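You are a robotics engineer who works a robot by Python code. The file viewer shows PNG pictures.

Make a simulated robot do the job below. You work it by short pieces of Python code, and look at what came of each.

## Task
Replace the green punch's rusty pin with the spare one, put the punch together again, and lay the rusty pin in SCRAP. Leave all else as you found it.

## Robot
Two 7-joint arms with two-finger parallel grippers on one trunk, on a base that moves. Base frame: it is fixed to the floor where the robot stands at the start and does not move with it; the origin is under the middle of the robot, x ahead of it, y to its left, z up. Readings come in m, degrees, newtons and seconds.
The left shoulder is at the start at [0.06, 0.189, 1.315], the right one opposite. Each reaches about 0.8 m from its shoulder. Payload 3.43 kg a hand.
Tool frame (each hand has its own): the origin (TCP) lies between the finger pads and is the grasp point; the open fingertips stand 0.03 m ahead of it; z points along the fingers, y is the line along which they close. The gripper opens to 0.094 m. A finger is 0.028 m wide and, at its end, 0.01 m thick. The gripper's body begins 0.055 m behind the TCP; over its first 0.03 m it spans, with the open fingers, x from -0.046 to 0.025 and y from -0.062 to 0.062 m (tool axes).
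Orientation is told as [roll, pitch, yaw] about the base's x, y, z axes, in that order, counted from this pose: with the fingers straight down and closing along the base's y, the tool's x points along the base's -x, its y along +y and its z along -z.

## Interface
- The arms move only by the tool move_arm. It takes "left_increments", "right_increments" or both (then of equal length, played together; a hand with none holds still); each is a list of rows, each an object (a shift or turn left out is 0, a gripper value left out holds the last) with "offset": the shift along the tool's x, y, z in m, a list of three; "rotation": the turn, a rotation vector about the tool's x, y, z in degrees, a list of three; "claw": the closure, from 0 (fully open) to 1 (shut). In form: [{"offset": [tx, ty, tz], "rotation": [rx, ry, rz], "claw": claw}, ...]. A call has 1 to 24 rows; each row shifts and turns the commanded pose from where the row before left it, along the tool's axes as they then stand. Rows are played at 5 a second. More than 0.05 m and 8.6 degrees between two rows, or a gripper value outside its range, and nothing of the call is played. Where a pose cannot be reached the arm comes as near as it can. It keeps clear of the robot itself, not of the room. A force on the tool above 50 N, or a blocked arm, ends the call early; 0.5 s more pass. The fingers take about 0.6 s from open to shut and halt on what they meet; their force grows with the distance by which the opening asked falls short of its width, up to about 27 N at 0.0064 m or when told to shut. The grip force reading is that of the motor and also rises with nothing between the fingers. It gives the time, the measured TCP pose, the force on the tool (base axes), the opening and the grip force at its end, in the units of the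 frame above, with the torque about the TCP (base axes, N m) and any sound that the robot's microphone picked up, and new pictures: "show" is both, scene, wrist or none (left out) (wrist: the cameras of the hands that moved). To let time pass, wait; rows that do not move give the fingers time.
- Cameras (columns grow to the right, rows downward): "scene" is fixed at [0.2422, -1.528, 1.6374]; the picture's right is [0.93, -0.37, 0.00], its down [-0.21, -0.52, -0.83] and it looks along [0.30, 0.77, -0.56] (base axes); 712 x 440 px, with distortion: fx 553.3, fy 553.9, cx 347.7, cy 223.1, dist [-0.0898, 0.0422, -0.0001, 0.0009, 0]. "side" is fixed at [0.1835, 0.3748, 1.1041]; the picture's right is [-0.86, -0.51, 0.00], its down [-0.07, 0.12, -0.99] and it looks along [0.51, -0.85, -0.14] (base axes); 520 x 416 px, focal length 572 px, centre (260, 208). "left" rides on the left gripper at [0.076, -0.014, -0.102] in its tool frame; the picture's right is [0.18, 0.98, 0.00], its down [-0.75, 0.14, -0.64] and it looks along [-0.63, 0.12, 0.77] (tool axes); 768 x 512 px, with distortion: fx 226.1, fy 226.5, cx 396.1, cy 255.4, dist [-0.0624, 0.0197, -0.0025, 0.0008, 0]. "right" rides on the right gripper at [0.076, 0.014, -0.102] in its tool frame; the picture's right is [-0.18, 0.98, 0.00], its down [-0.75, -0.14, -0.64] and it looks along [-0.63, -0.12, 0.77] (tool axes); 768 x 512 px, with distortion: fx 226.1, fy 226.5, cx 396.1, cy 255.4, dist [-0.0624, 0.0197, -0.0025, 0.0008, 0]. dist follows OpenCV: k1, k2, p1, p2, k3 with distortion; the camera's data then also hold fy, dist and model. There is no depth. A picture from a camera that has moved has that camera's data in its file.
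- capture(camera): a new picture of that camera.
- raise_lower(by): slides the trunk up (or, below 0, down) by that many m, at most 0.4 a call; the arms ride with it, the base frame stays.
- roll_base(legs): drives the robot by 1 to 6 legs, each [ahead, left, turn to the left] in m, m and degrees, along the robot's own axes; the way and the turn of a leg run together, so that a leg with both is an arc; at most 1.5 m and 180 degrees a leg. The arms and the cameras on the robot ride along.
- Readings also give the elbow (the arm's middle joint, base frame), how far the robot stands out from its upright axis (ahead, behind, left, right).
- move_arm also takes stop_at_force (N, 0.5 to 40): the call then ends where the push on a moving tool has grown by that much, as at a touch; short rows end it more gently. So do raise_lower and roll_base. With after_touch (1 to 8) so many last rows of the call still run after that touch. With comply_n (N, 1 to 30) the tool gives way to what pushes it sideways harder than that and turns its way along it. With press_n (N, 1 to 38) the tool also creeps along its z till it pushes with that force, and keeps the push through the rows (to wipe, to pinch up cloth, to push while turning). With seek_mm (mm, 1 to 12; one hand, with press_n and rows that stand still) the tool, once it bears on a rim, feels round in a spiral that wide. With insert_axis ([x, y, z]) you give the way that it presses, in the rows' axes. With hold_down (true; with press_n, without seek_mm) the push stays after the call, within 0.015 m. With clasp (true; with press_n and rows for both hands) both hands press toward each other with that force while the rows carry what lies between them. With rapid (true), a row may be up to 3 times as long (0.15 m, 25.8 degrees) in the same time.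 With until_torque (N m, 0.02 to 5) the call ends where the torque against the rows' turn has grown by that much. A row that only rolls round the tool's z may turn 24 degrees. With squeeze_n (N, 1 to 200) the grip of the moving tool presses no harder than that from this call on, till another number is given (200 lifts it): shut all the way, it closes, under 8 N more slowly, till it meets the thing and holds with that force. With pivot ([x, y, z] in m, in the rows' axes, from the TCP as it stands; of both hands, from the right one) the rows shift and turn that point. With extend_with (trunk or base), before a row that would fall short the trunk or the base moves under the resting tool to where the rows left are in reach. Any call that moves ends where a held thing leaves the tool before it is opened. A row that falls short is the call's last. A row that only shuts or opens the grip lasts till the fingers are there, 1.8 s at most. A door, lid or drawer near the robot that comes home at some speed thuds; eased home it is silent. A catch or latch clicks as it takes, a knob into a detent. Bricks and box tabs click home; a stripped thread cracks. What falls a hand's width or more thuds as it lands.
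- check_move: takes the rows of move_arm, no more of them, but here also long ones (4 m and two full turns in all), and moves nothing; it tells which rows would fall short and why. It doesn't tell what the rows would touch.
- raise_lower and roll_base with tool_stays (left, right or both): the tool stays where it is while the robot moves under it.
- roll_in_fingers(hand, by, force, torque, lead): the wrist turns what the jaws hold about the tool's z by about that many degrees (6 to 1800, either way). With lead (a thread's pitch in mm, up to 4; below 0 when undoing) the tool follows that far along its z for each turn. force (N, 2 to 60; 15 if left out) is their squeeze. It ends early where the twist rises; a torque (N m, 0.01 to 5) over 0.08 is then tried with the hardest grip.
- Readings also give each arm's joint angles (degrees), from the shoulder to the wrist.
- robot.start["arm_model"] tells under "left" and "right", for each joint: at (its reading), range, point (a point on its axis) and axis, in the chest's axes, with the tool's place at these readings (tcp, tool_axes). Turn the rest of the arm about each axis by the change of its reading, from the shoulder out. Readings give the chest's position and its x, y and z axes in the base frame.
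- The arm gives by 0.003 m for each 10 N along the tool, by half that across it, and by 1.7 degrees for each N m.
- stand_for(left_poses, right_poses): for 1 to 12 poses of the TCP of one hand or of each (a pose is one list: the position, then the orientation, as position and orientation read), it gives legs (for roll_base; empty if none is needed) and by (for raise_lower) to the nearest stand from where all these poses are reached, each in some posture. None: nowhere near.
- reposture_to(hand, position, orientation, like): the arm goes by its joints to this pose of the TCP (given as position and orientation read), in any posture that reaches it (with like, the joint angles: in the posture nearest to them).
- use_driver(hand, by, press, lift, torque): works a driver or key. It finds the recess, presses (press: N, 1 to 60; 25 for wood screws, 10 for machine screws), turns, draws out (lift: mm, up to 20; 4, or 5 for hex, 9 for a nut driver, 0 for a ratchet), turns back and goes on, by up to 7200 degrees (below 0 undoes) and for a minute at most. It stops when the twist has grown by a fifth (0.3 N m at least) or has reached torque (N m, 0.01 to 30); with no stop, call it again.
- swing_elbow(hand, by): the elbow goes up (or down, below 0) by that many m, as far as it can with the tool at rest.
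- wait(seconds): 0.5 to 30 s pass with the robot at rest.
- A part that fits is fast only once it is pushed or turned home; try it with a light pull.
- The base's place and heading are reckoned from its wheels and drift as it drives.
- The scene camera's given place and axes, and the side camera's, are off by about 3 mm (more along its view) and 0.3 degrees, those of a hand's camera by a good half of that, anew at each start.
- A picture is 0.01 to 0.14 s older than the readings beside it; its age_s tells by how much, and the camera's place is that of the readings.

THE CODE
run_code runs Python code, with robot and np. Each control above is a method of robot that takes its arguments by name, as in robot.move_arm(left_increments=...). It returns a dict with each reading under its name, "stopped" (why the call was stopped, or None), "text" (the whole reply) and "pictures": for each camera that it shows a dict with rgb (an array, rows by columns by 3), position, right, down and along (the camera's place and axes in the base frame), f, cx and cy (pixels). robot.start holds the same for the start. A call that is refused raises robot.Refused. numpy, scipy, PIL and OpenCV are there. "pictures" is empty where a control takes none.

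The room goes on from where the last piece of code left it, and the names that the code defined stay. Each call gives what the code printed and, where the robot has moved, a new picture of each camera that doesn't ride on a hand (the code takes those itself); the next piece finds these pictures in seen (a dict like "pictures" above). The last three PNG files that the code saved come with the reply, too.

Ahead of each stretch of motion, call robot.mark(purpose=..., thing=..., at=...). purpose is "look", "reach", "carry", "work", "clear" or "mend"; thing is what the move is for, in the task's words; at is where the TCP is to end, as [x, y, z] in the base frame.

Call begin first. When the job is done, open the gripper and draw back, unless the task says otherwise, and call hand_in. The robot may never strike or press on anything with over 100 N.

Request:
begin()

```text
The code runs in /workdir/runs/start0.
t: 0.0
left_position: [0.4124, -0.0431, 1.1319]
left_orientation: [0.1, 0.1, 0.0]
left_contact_force: [-0.7, 0.4, 0.0]
left_wrist_torque: [-0.01, 0.02, -0.01]
left_opening: 0.0939
left_grasp_force: 0.0
left_joint angles: [-33.3, 37.6, 4.9, 100.7, 0.0, 36.8, 33.3]
left_elbow: [0.2523, 0.0644, 1.5328]
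right_position: [0.2413, -0.3358, 1.1216]
right_orientation: [0.2, 0.1, 0.0]
right_contact_force: [-0.4, -0.1, -0.3]
right_wrist_torque: [0.02, -0.05, -0.01]
right_opening: 0.0941
right_grasp_force: 0.0
right_joint angles: [39.1, 4.5, 31.1, 130.3, 0.0, 14.1, -39.1]
right_elbow: [0.162, -0.2735, 1.5815]
trunk travel left (down, up): [-0.887, 0.103]
robot x, y, heading: [-0.0046, 0.0011, 0.3]
stands out: [0.467, 0.23, 0.278, 0.399]
chest position: [0.0012, -0.0015, 1.313]
chest axes: [[1.0, 0.0, -0.0011], [0.0, 1.0, 0.0011], [0.0011, -0.0011, 1.0]]
at 0 s; pictures: scene, side
```

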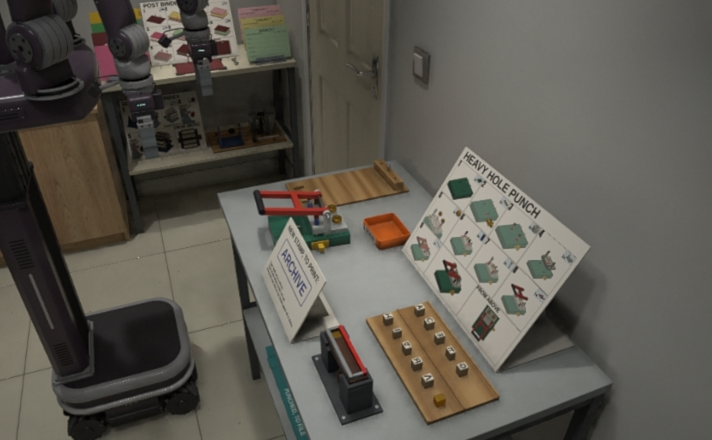

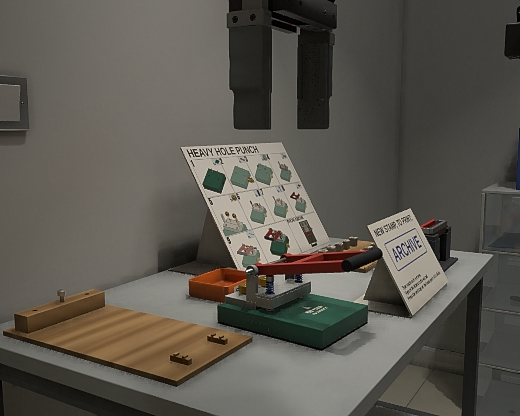

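```python
from PIL import Image
import cv2
print(robot.start.keys())
P={}
for c in ['scene','side','left','right']:
    r=robot.capture(camera=c); P[c]=r['pictures'][c]
    print(c,{k:v for k,v in P[c].items() if k!='rgb'})
def save(p,name,box=None,s=1):
    im=Image.fromarray(p['rgb'] if isinstance(p,dict) else p)
    if box: im=im.crop(box)
    im=im.resize((int(im.width*s),int(im.height*s)),Image.LANCZOS); im.save(name)
save(P['left'],'l.png',s=2); save(P['right'],'r.png',s=2); save(P['scene'],'s.png',(200,120,620,440),3.5)
print(robot.start['arm_model'])
```

```text
dict_keys(['stopped', 'text', 't', 'left_position', 'left_orientation', 'left_contact_force', 'left_wrist_torque', 'left_opening', 'left_grasp_force', 'left_joint angles', 'left_elbow', 'right_position', 'right_orientation', 'right_contact_force', 'right_wrist_torque', 'right_opening', 'right_grasp_force', 'right_joint angles', 'right_elbow', 'trunk travel left (down, up)', 'robot x, y, heading', 'stands out', 'chest position', 'chest axes', 'pictures', 'arm_model'])
scene {'position': array([ 0.2422, -1.528 ,  1.6374]), 'right': array([ 0.9304, -0.3666,  0.    ]), 'down': array([-0.2059, -0.5225, -0.8274]), 'along': array([ 0.3033,  0.7698, -0.5616]), 'f': 553.3, 'cx': 347.7, 'cy': 223.1, 'fy': 553.9, 'dist': array([-0.0898,  0.0422, -0.0001,  0.0009,  0.    ]), 'model': 'radial', 'age_s': 0.02}
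side {'position': array([0.1835, 0.3748, 1.1041]), 'right': array([-0.8584, -0.513 ,  0.    ]), 'down': array([-0.0705,  0.118 , -0.9905]), 'along': array([ 0.5082, -0.8502, -0.1375]), 'f': 571.5, 'cx': 260.0, 'cy': 208.0, 'age_s': 0.026}
left {'position': array([ 0.3372, -0.056 ,  1.2331]), 'right': array([-0.1834,  0.9831,  0.001 ]), 'down': array([0.7535, 0.1398, 0.6424]), 'along': array([ 0.6314,  0.1185, -0.7664]), 'f': 226.1, 'cx': 396.1, 'cy': 255.4, 'fy': 226.5, 'dist': array([-0.0624,  0.0197, -0.0025,  0.0008,  0.    ]), 'model': 'radial', 'age_s': 0.033}
right {'position': array([ 0.1663, -0.3226,  1.2233]), 'right': array([1.832e-01, 9.831e-01, 5.000e-04]), 'down': array([ 0.7533, -0.1407,  0.6424]), 'along': array([ 0.6316, -0.1173, -0.7664]), 'f': 226.1, 'cx': 396.1, 'cy': 255.4, 'fy': 226.5, 'dist': array([-0.0624,  0.0197, -0.0025,  0.0008,  0.    ]), 'model': 'radial', 'age_s': 0.037}
{'left': {'at': [-33.28, 37.57, 4.86, 100.72, -0.02, 36.84, 33.3], 'range': [[-129.0, 129.0], [-18.0, 155.0], [-26.0, 95.0], [2.0, 147.0], [-164.0, 164.0], [-115.0, 55.0], [-172.0, 172.0]], 'point': [[0.0586, 0.1902, -0.0997], [0.0585, 0.1903, 0.0003], [0.1393, 0.1373, 0.1262], [0.2501, 0.0646, 0.2202], [0.3168, 0.0208, 0.1719], [0.4092, -0.0398, 0.0248], [0.4092, -0.0399, -0.0452]], 'axis': [[-0.0011, 0.0011, 1.0], [0.5488, 0.836, -0.0003], [0.5488, 0.836, -0.0003], [0.5488, 0.836, -0.0003], [-0.5022, 0.33, 0.7993], [0.549, 0.8358, -0.0002], [-0.0013, 0.001, 1.0]], 'slides': [False, False, False, False, False, False, False], 'tcp': [0.4094, -0.0401, -0.1802], 'tool_axes': [[-1.0, -0.0001, -0.0013], [-0.0001, 1.0, -0.001], [0.0013, -0.001, -1.0]]}, 'right': {'at': [39.11, 4.47, 31.12, 130.33, 0.01, 14.07, -39.12], 'range': [[-129.0, 129.0], [-18.0, 155.0], [-26.0, 95.0], [2.0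, 147.0], [-164.0, 164.0], [-115.0, 55.0], [-172.0, 172.0]], 'point': [[0.0586, -0.1874, -0.0993], [0.0585, -0.1873, 0.0007], [0.0679, -0.195, 0.159], [0.1614, -0.2709, 0.2681], [0.2039, -0.3055, 0.1927], [0.2388, -0.3339, 0.0143], [0.2389, -0.334, -0.0557]], 'axis': [[0.0011, -0.0011, -1.0], [0.6308, 0.776, -0.0002], [0.6308, 0.776, -0.0002], [0.6308, 0.776, -0.0002], [0.1898, -0.1545, -0.9696], [0.6309, 0.7758, -0.0001], [0.0013, -0.0012, -1.0]], 'slides': [False, False, False, False, False, False, False], 'tcp': [0.2391, -0.3341, -0.1907], 'tool_axes': [[-1.0, -0.0001, -0.0013], [-0.0001, 1.0, -0.0012], [0.0013, -0.0012, -1.0]]}}
at 0 s; pictures: l.png, r.png, s.png
```

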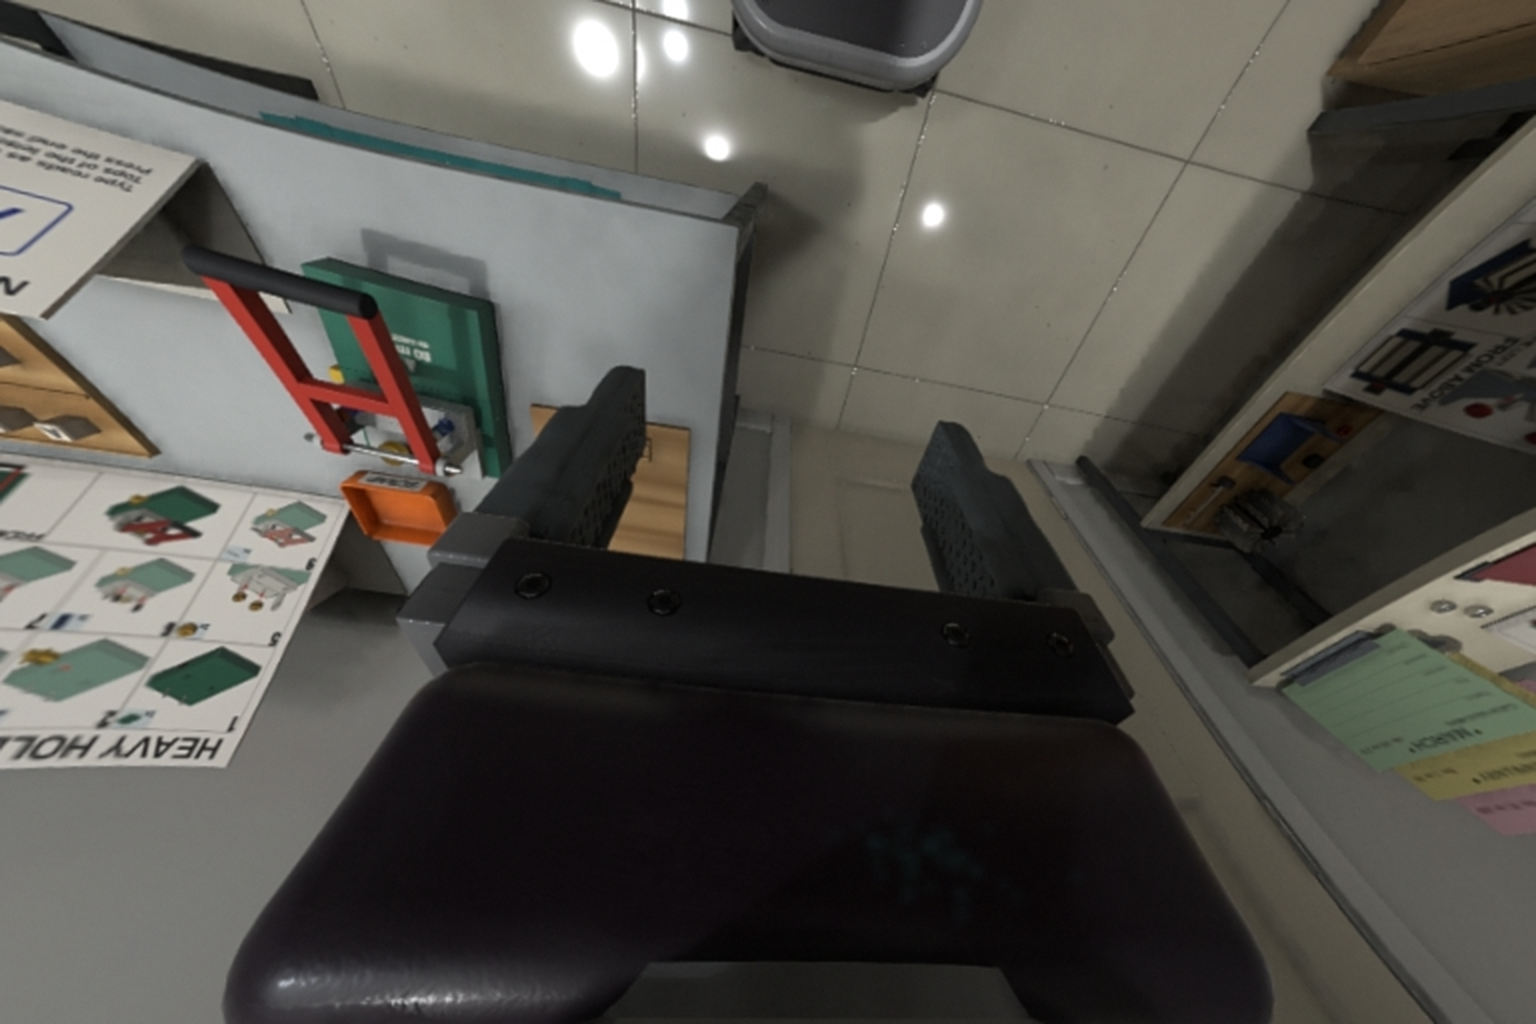

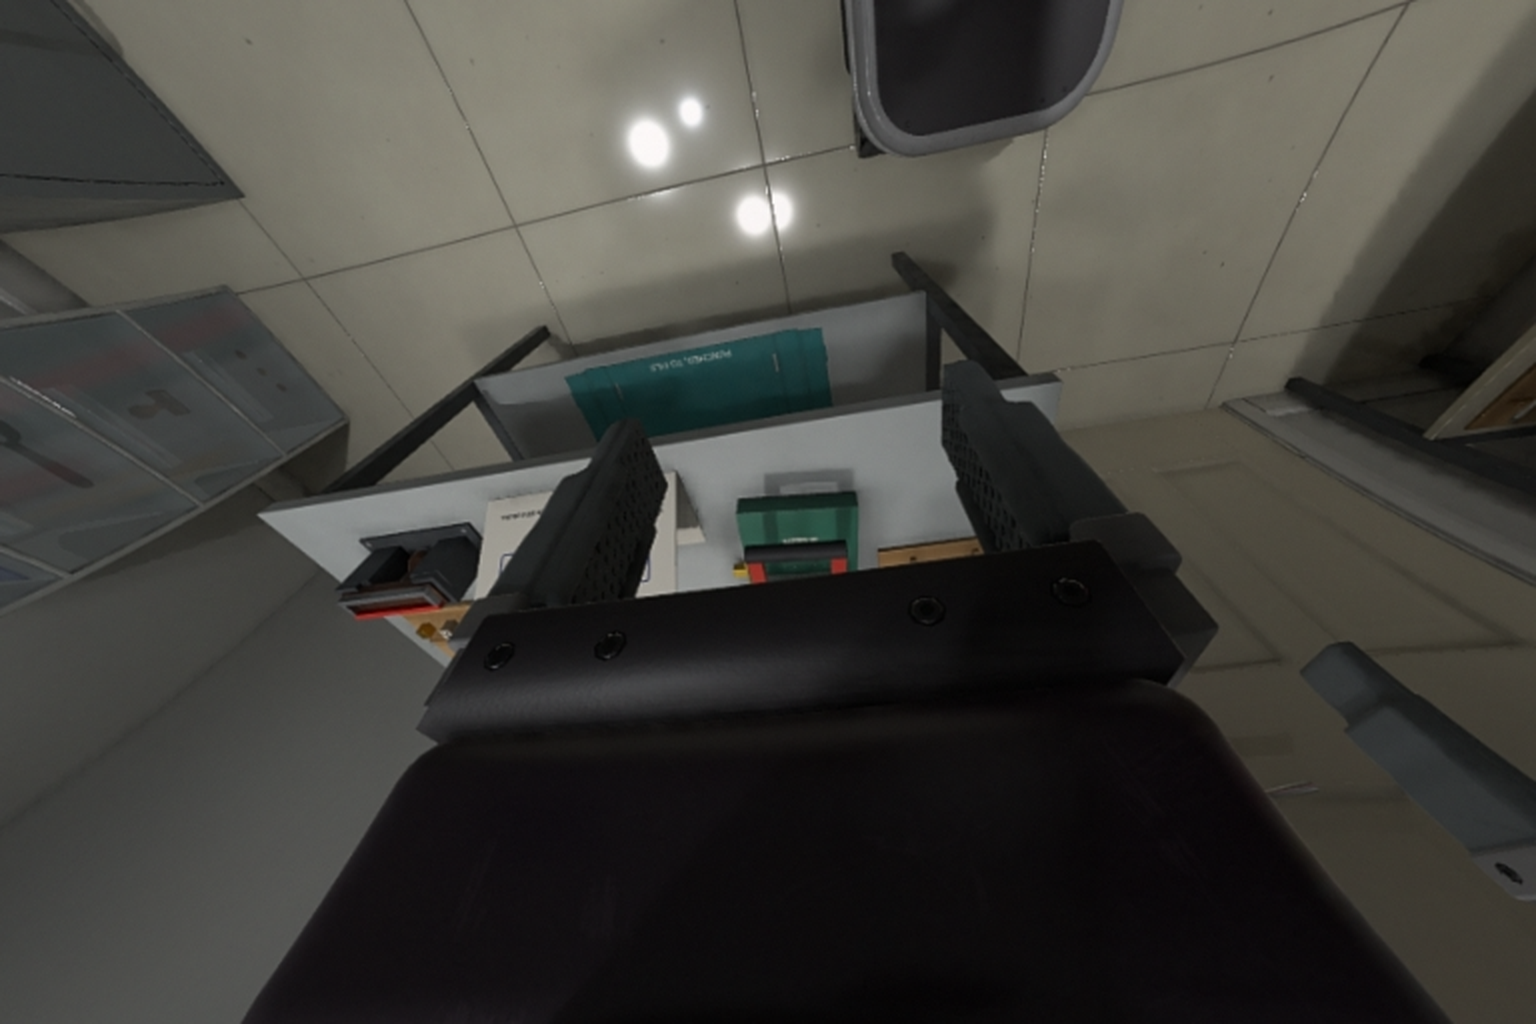

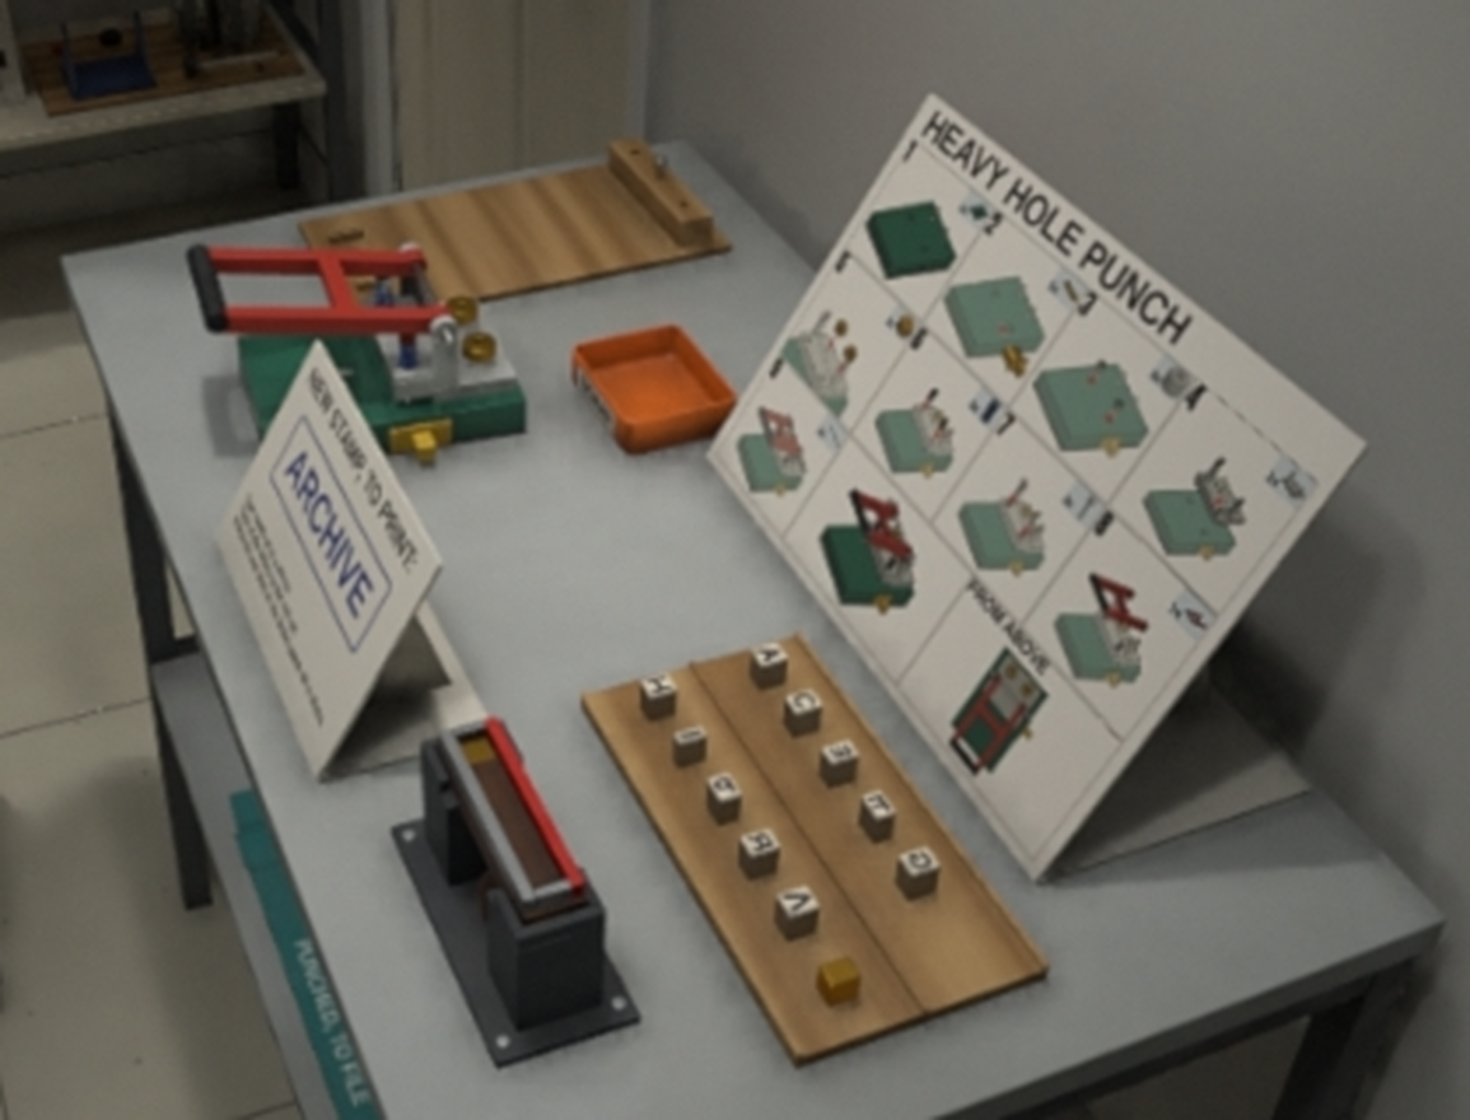

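```python
def cap(c,n=4):
    ps=[robot.capture(camera=c)['pictures'][c] for i in range(n)]
    p=dict(ps[-1]); p['rgb']=np.mean([q['rgb'].astype(float) for q in ps],0).round().astype(np.uint8); return p
for c in ['scene','side','left','right']: P[c]=cap(c,6)
P0=dict(P)
save(P['side'],'a.png',(170,230,400,360),7)
save(P['side'],'b.png',(0,270,270,400),6)
save(P['side'],'c.png',(170,130,340,280),8)
```

```text
at 0 s; pictures: a.png, b.png, c.png
```

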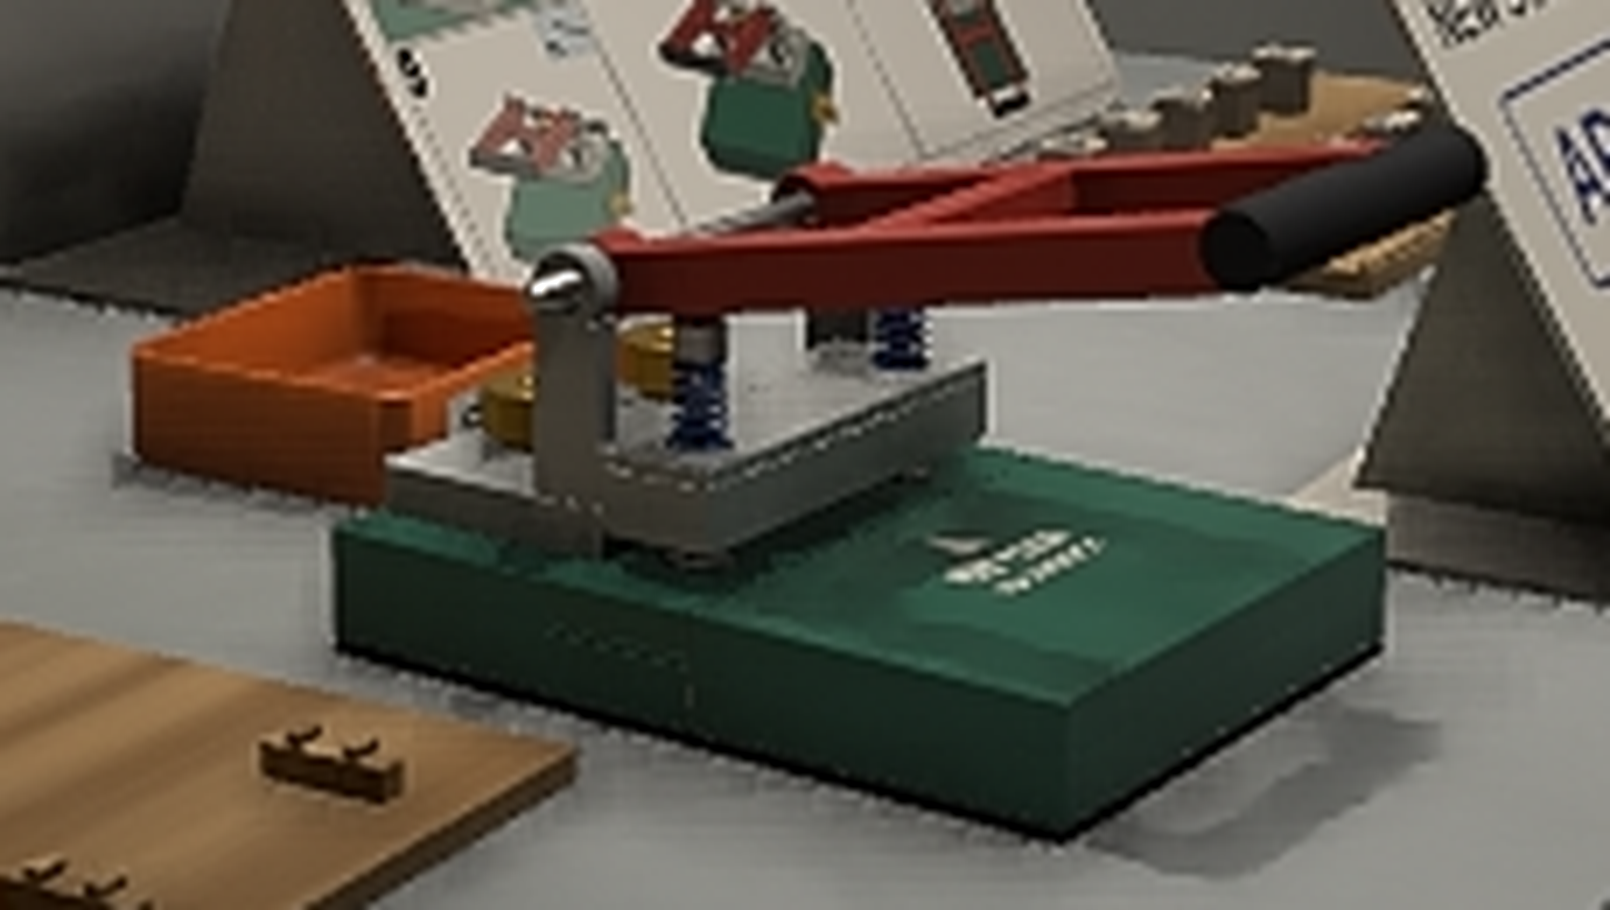

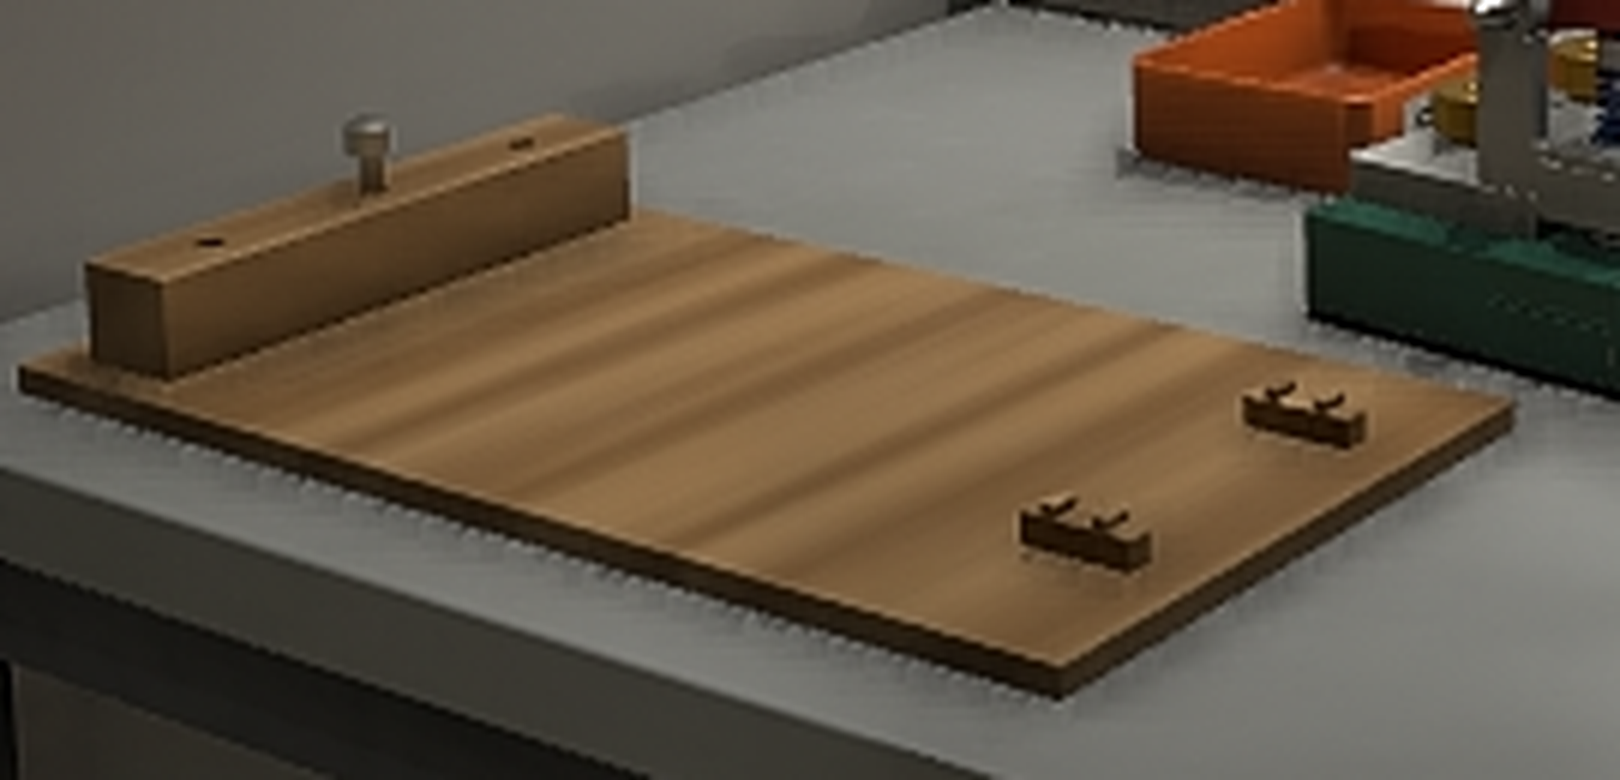

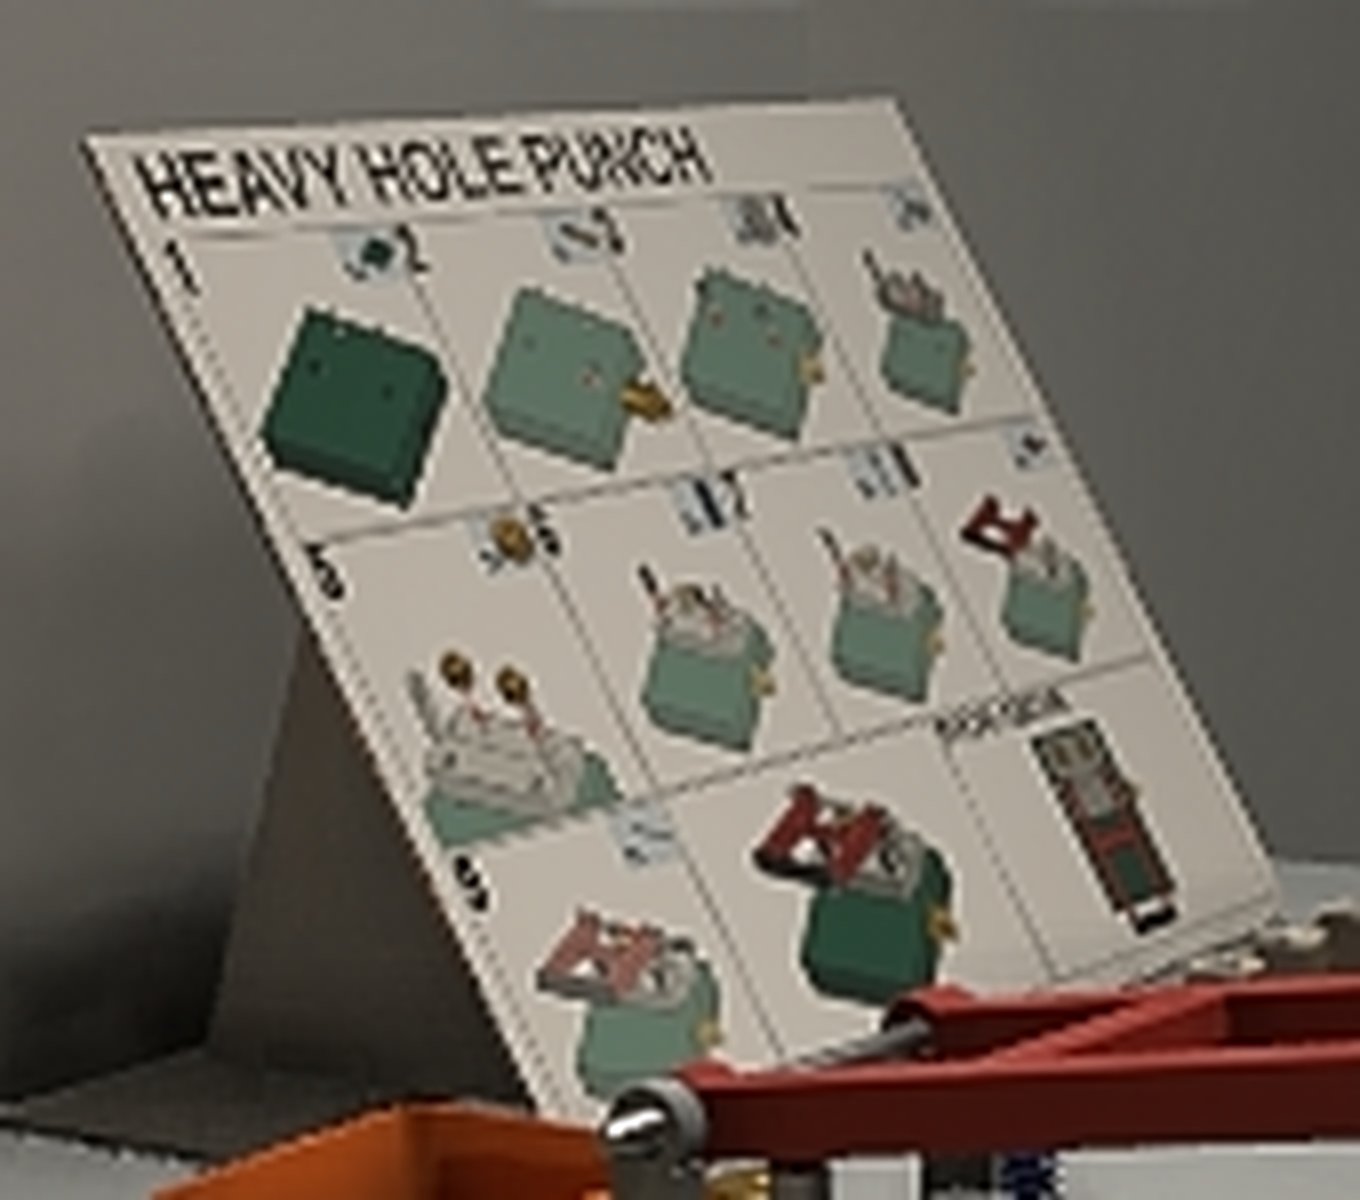

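```python
save(P['scene'],'a.png',(245,150,425,270),9)
im=np.rot90(P['left']['rgb'][110:290,70:290],2); save(np.ascontiguousarray(im),'b.png',s=7)
# rectified manual
src=np.float32([[200+930/3.5,120+95/3.5],[200+1365/3.5,120+442/3.5],[200+1037/3.5,120+880/3.5],[200+708/3.5,120+458/3.5]])
H=cv2.getPerspectiveTransform(src,np.float32([[0,0],[1500,0],[1500,1200],[0,1200]]))
Image.fromarray(cv2.warpPerspective(P['scene']['rgb'],H,(1500,1200),flags=cv2.INTER_LANCZOS4)).save('c.png')
```

```text
at 0 s; pictures: a.png, b.png, c.png
```

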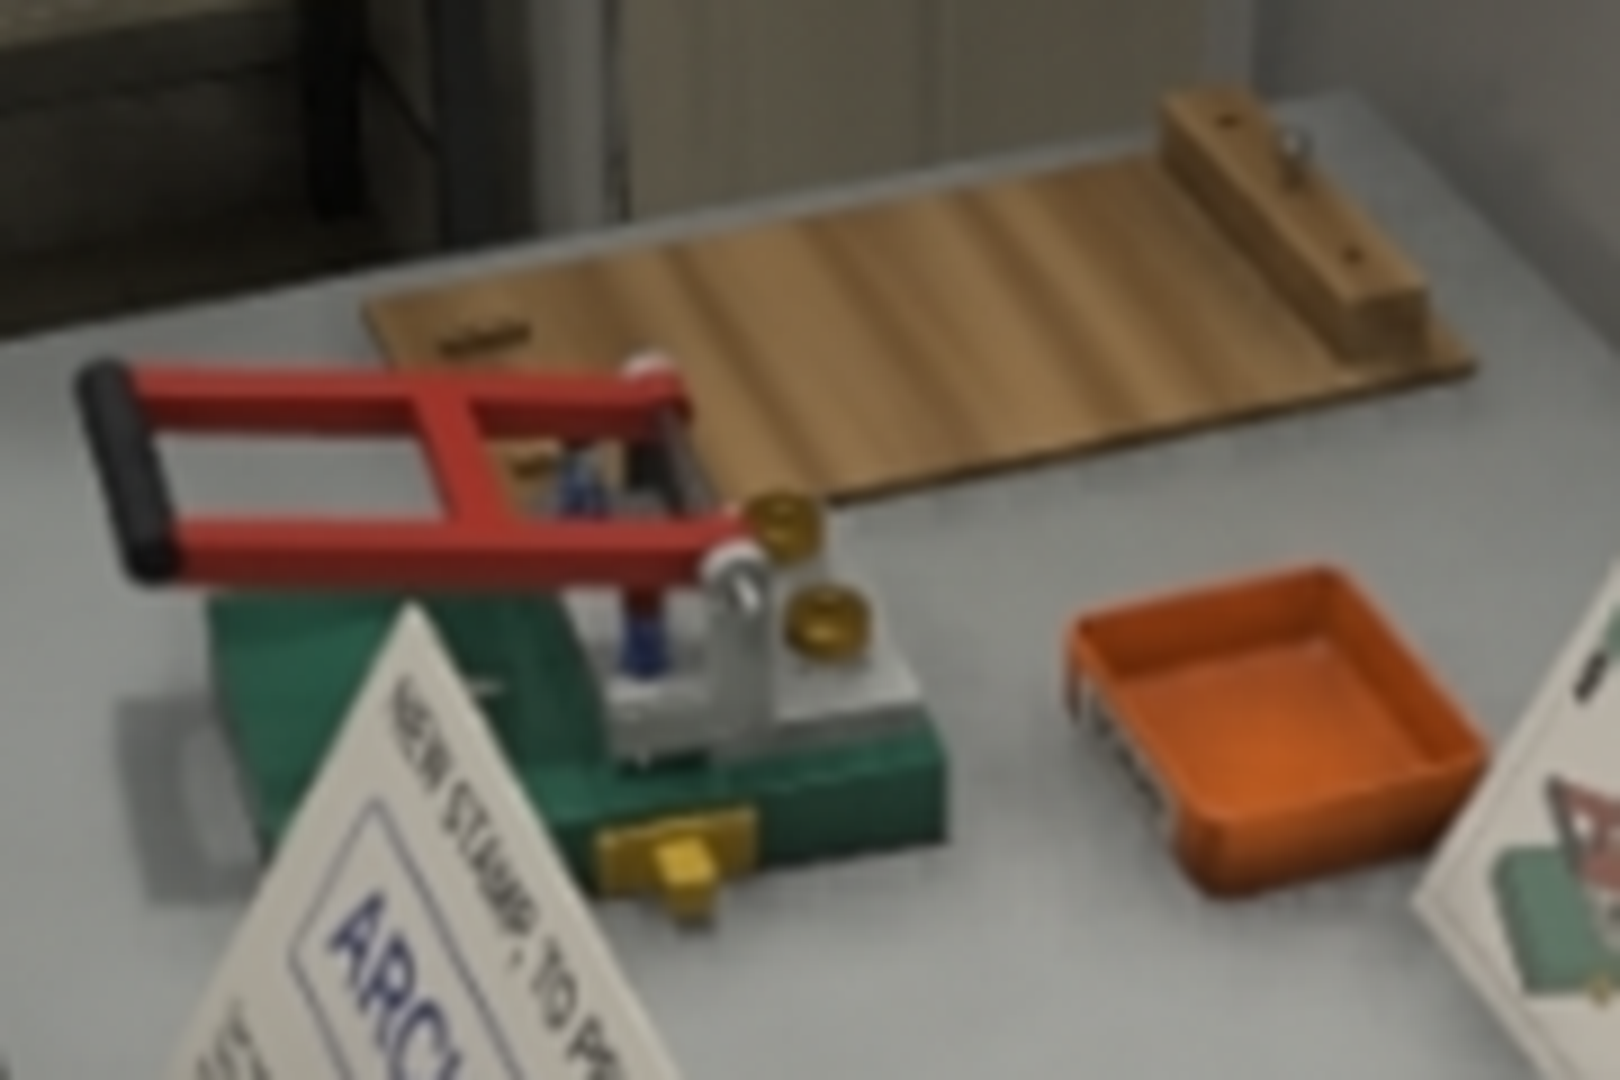

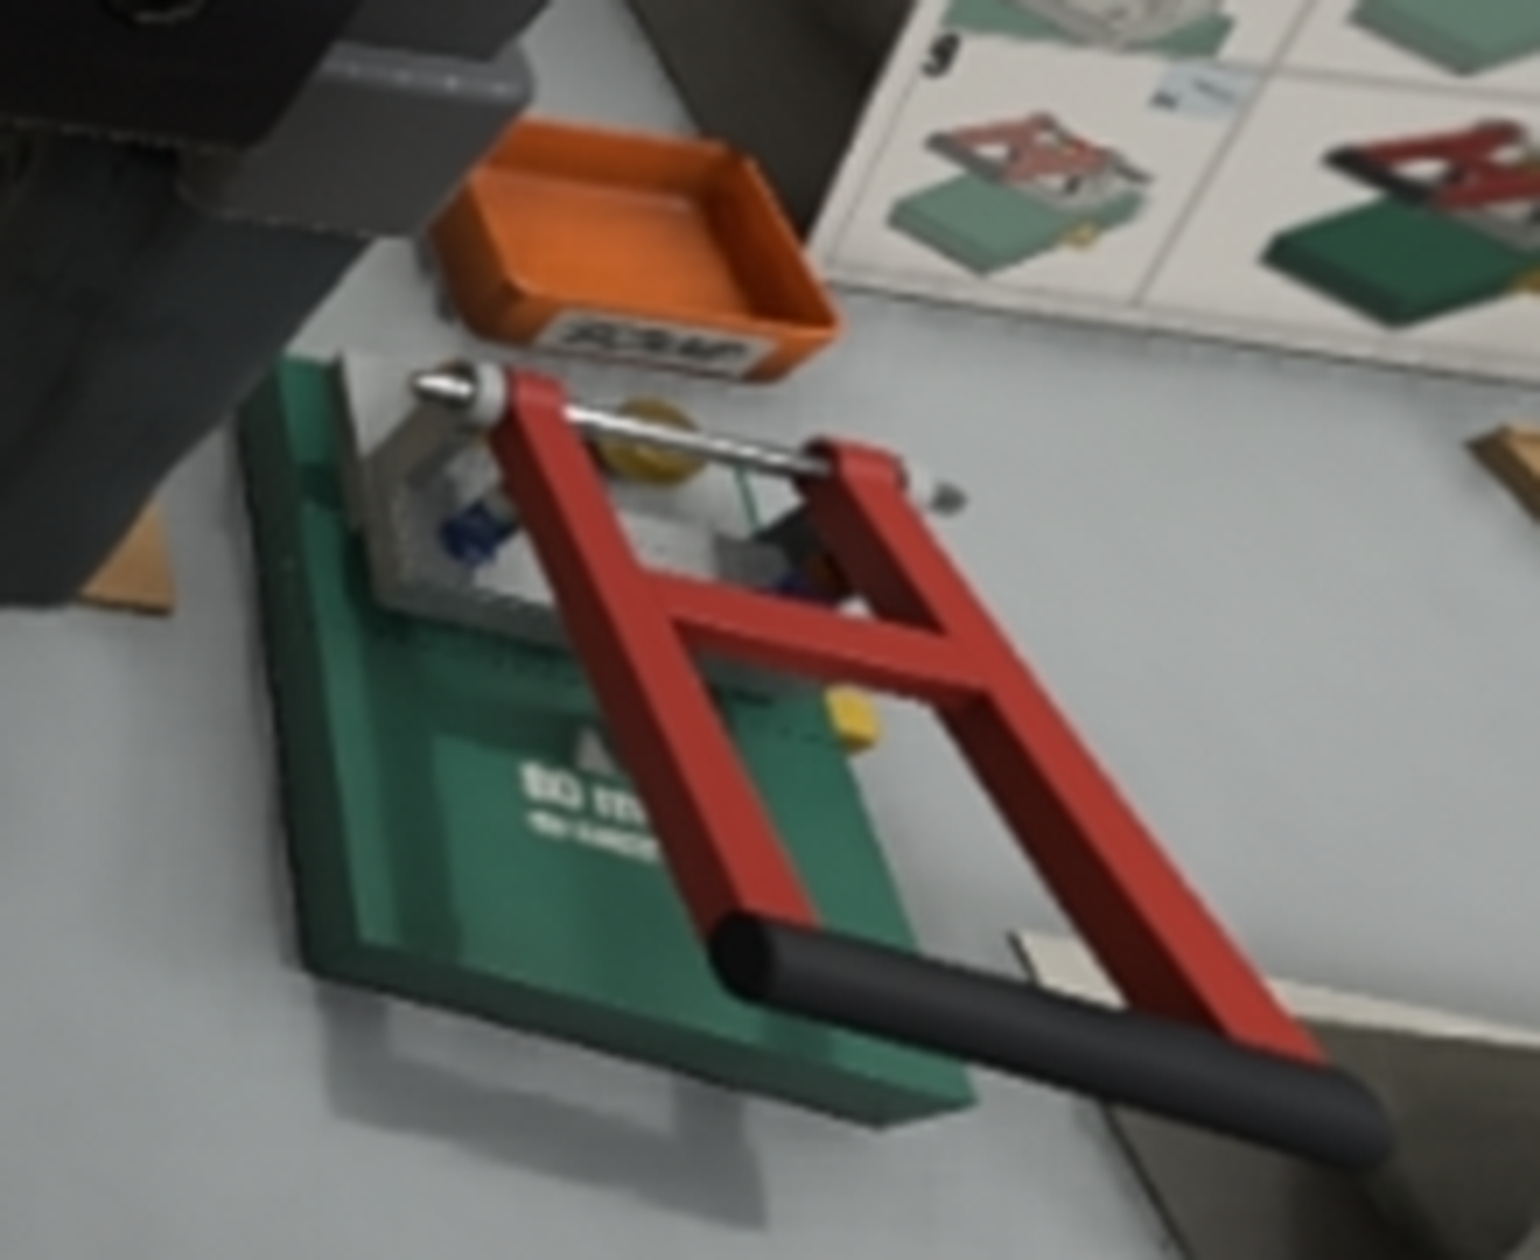

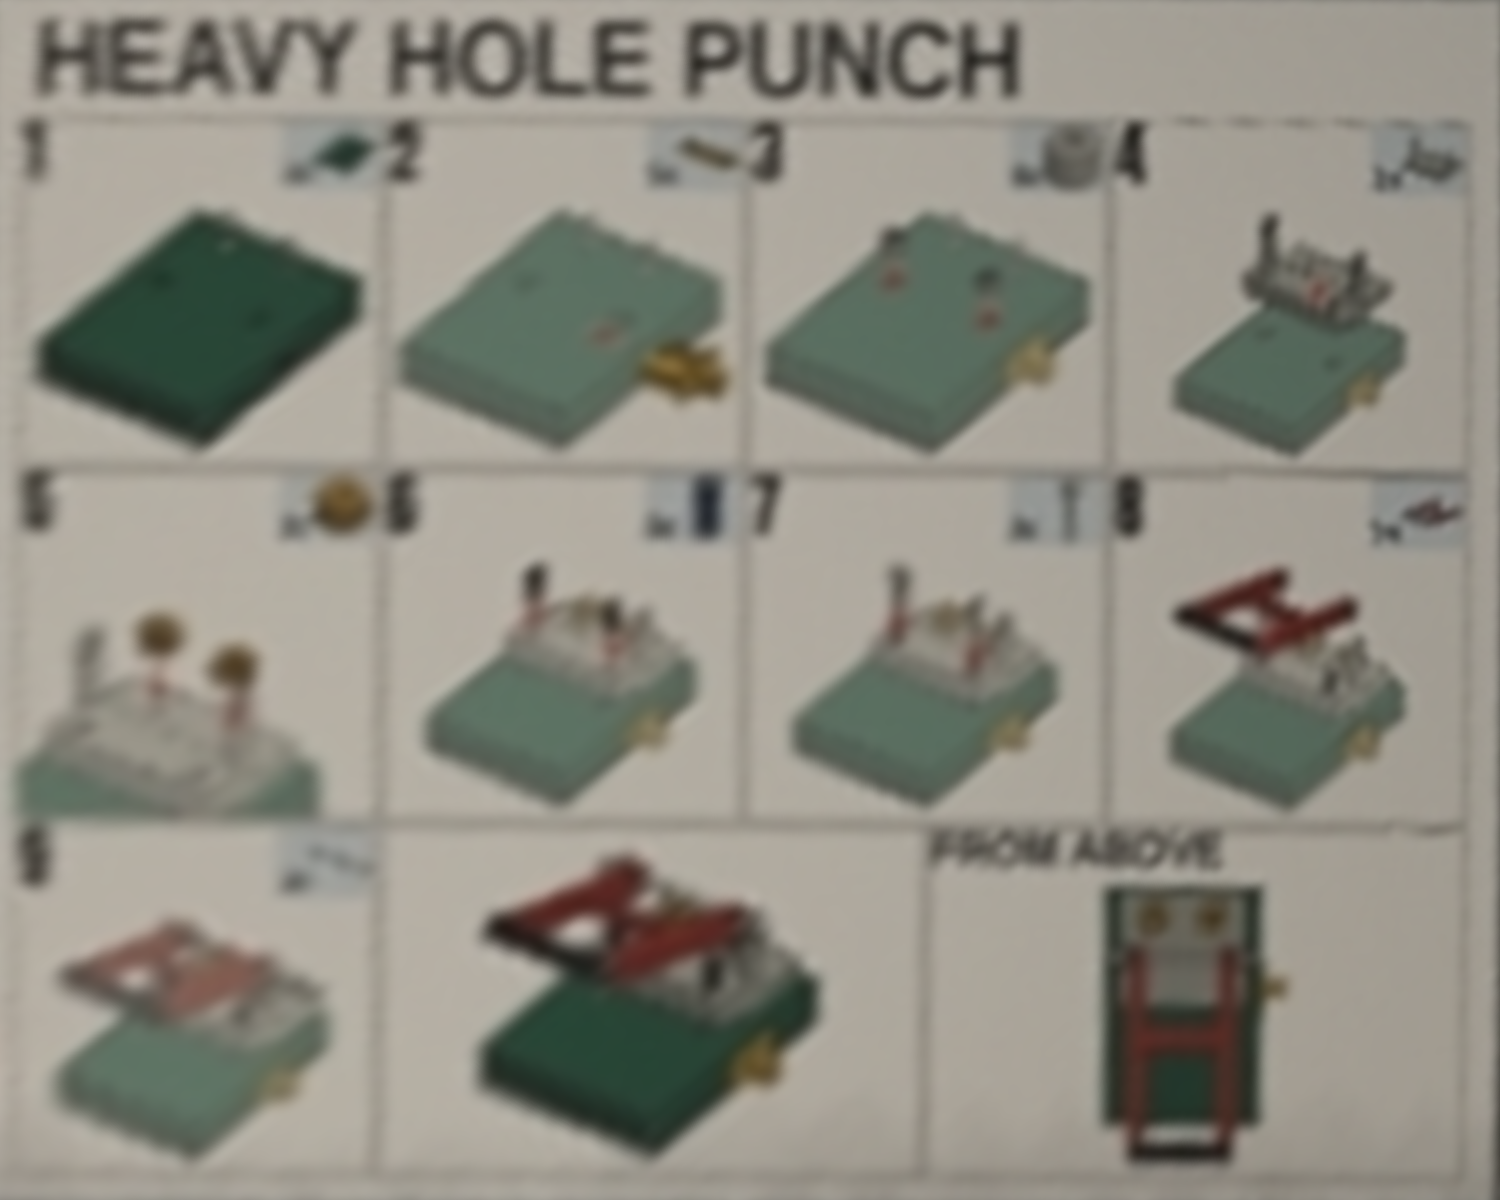

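```python
np.set_printoptions(precision=4,suppress=True,linewidth=160)
from scipy.spatial.transform import Rotation as Rot
from scipy.optimize import least_squares
def Kd(p):
    K=np.array([[p['f'],0,p['cx']],[0,p.get('fy',p['f']),p['cy']],[0,0,1.]])
    return K,np.array(p.get('dist',np.zeros(5)),float)
def Rc(p):
    M=np.array([p['right'],p['down'],p['along']],float).T
    u,s,vt=np.linalg.svd(M); return u@vt
def ray(p,uv):
    K,d=Kd(p)
    x=cv2.undistortPointsIter(np.array([[uv]],float),K,d,None,None,(3,100,1e-9))[0,0]
    v=Rc(p)@np.array([x[0],x[1],1]); return np.array(p['position'],float),v/np.linalg.norm(v)
def proj(p,X):
    K,d=Kd(p); X=np.atleast_2d(np.array(X,float))
    Xc=(X-p['position'])@Rc(p)
    return cv2.projectPoints(Xc,np.zeros(3),np.zeros(3),K,d)[0][:,0]
def tri(obs):
    A=np.zeros((3,3));b=np.zeros(3)
    for p,uv in obs:
        o,v=ray(p,uv);M=np.eye(3)-np.outer(v,v);A+=M;b+=M@o
    X=np.linalg.solve(A,b)
    X=least_squares(lambda X:np.concatenate([proj(p,X)[0]-uv for p,uv in obs]),X).x
    return X,np.round([np.linalg.norm(proj(p,X)[0]-uv) for p,uv in obs],1)
def onz(p,uv,z):
    o,v=ray(p,uv); return o+v*(z-o[2])/v[2]
sa=lambda u,v:(P0['side'],(170+u/7,230+v/7))
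sb=lambda u,v:(P0['side'],(u/6,270+v/6))
sc=lambda u,v:(P0['scene'],(245+u/9,150+v/9))
lf=lambda u,v:(P0['left'],(290-u/7,290-v/7))
pts={'rodL':[sa(533,290),lf(413,383)],
'rodR':[sc(748,598),lf(965,500)],
'baseFLtop':[sa(1070,708),lf(362,942),sc(208,600)],
'baseFRtop':[sa(1385,530),lf(975,1102)],
'baseBLtop':[sa(333,527),lf(275,358)],
'baseFLbot':[sa(1068,842),lf(305,968)],
'gripL':[sa(1232,247),lf(740,955),sc(100,385)],
'gripR':[sa(1455,165),lf(1360,1120),sc(155,555)],
'spare':[sb(368,122),sc(1293,135)],
'holeL':[sb(210,242),sc(1228,120)],
'holeR':[sb(521,144),sc(1353,255)],
'boardFL':[sb(1062,668),sc(362,303)],
'boardFR':[sb(1515,402),lf(172,605)],
'cradleL':[sb(1085,520),sc(485,330)],
'springLbot':[sa(700,445),lf(465,540),sc(582,512)],
'springRbot':[sa(900,365),sc(645,670)],
'nutR':[sa(660,335),sc(828,612),lf(650,435)],
'trayBR':[sa(365,268),sc(1490,755),lf(738,143)],
'trayFL':[sa(395,403),sc(1072,622),lf(525,300)],
}
for k,o in pts.items(): print(k,*tri(o))
```

```text
rodL [ 0.62   -0.3138  0.8978] [0.9 1. ]
rodR [ 0.6152 -0.4558  0.8896] [1.2 0.9]
baseFLtop [ 0.495  -0.3078  0.8302] [2.2 2.4 1.7]
baseFRtop [ 0.4799 -0.4362  0.8351] [2.5 2.1]
baseBLtop [ 0.675  -0.3193  0.8361] [0.5 0.7]
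baseFLbot [ 0.4932 -0.3034  0.8069] [2.1 2.4]
gripL [ 0.4695 -0.3235  0.921 ] [2.3 1.9 2.8]
gripR [ 0.4606 -0.4201  0.9204] [2.7 1.8 1.5]
spare [ 0.8939 -0.2096  0.8538] [0.2 0.4]
holeL [ 0.8937 -0.1598  0.8354] [0.3 0.6]
holeR [ 0.8931 -0.2597  0.8352] [0.3 0.6]
boardFL [ 0.5958 -0.1247  0.8083] [0.4 0.9]
boardFR [ 0.5912 -0.283   0.8136] [1.4 2. ]
cradleL [ 0.6255 -0.1693  0.8165] [0.5 1.1]
springLbot [ 0.5999 -0.3463  0.8577] [1.8 2.2 1.3]
springRbot [ 0.592  -0.4322  0.8567] [0.6 1. ]
nutR [ 0.6505 -0.4162  0.8564] [2.6 2.2 2.3]
trayBR [ 0.8098 -0.5216  0.8316] [2.1 1.3 2.7]
trayFL [ 0.725  -0.4173  0.8305] [1.2 0.8 1.3]
at 0 s; pictures: none, as the robot has not moved
```

```python
r2=lambda u,v:(P0['right'],(u/2,v/2)); l2=lambda u,v:(P0['left'],(u/2,v/2)); s35=lambda u,v:(P0['scene'],(200+u/3.5,120+v/3.5))
print('table FL',tri([r2(1060,378),l2(738,224),s35(63,260)]))
print('table FR',onz(*r2(260,514),0.80),'BL',onz(*s35(685,142),0.8),'BR',onz(*s35(1445,922),0.8))
print('shelf FL',tri([r2(925,292),s35(152,665)]))
print('leg',onz(*r2(897,255),0),onz(*s35(190,907),0),onz(*r2(546,326),0))
save(P0['scene'],'a.png',(0,180,360,440),4.5)
save(P0['right'],'b.png',(220,0,600,300),4)
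save(P0['scene'],'c.png',(0,0,300,200),5)
```

```text
table FL (array([ 0.3987, -0.09  ,  0.7941]), array([0.3, 0.6, 0.8]))
table FR [ 0.3963 -1.0693  0.8   ] BL [ 0.9712 -0.102   0.8   ] BR [ 0.9673 -1.0768  0.8   ]
shelf FL (array([ 0.4186, -0.1273,  0.3572]), array([0.6, 0.5]))
leg [ 0.4275 -0.1123 -0.    ] [ 0.4189 -0.1234  0.    ] [ 0.4208 -1.0412  0.    ]
at 0 s; pictures: a.png, b.png, c.png
```

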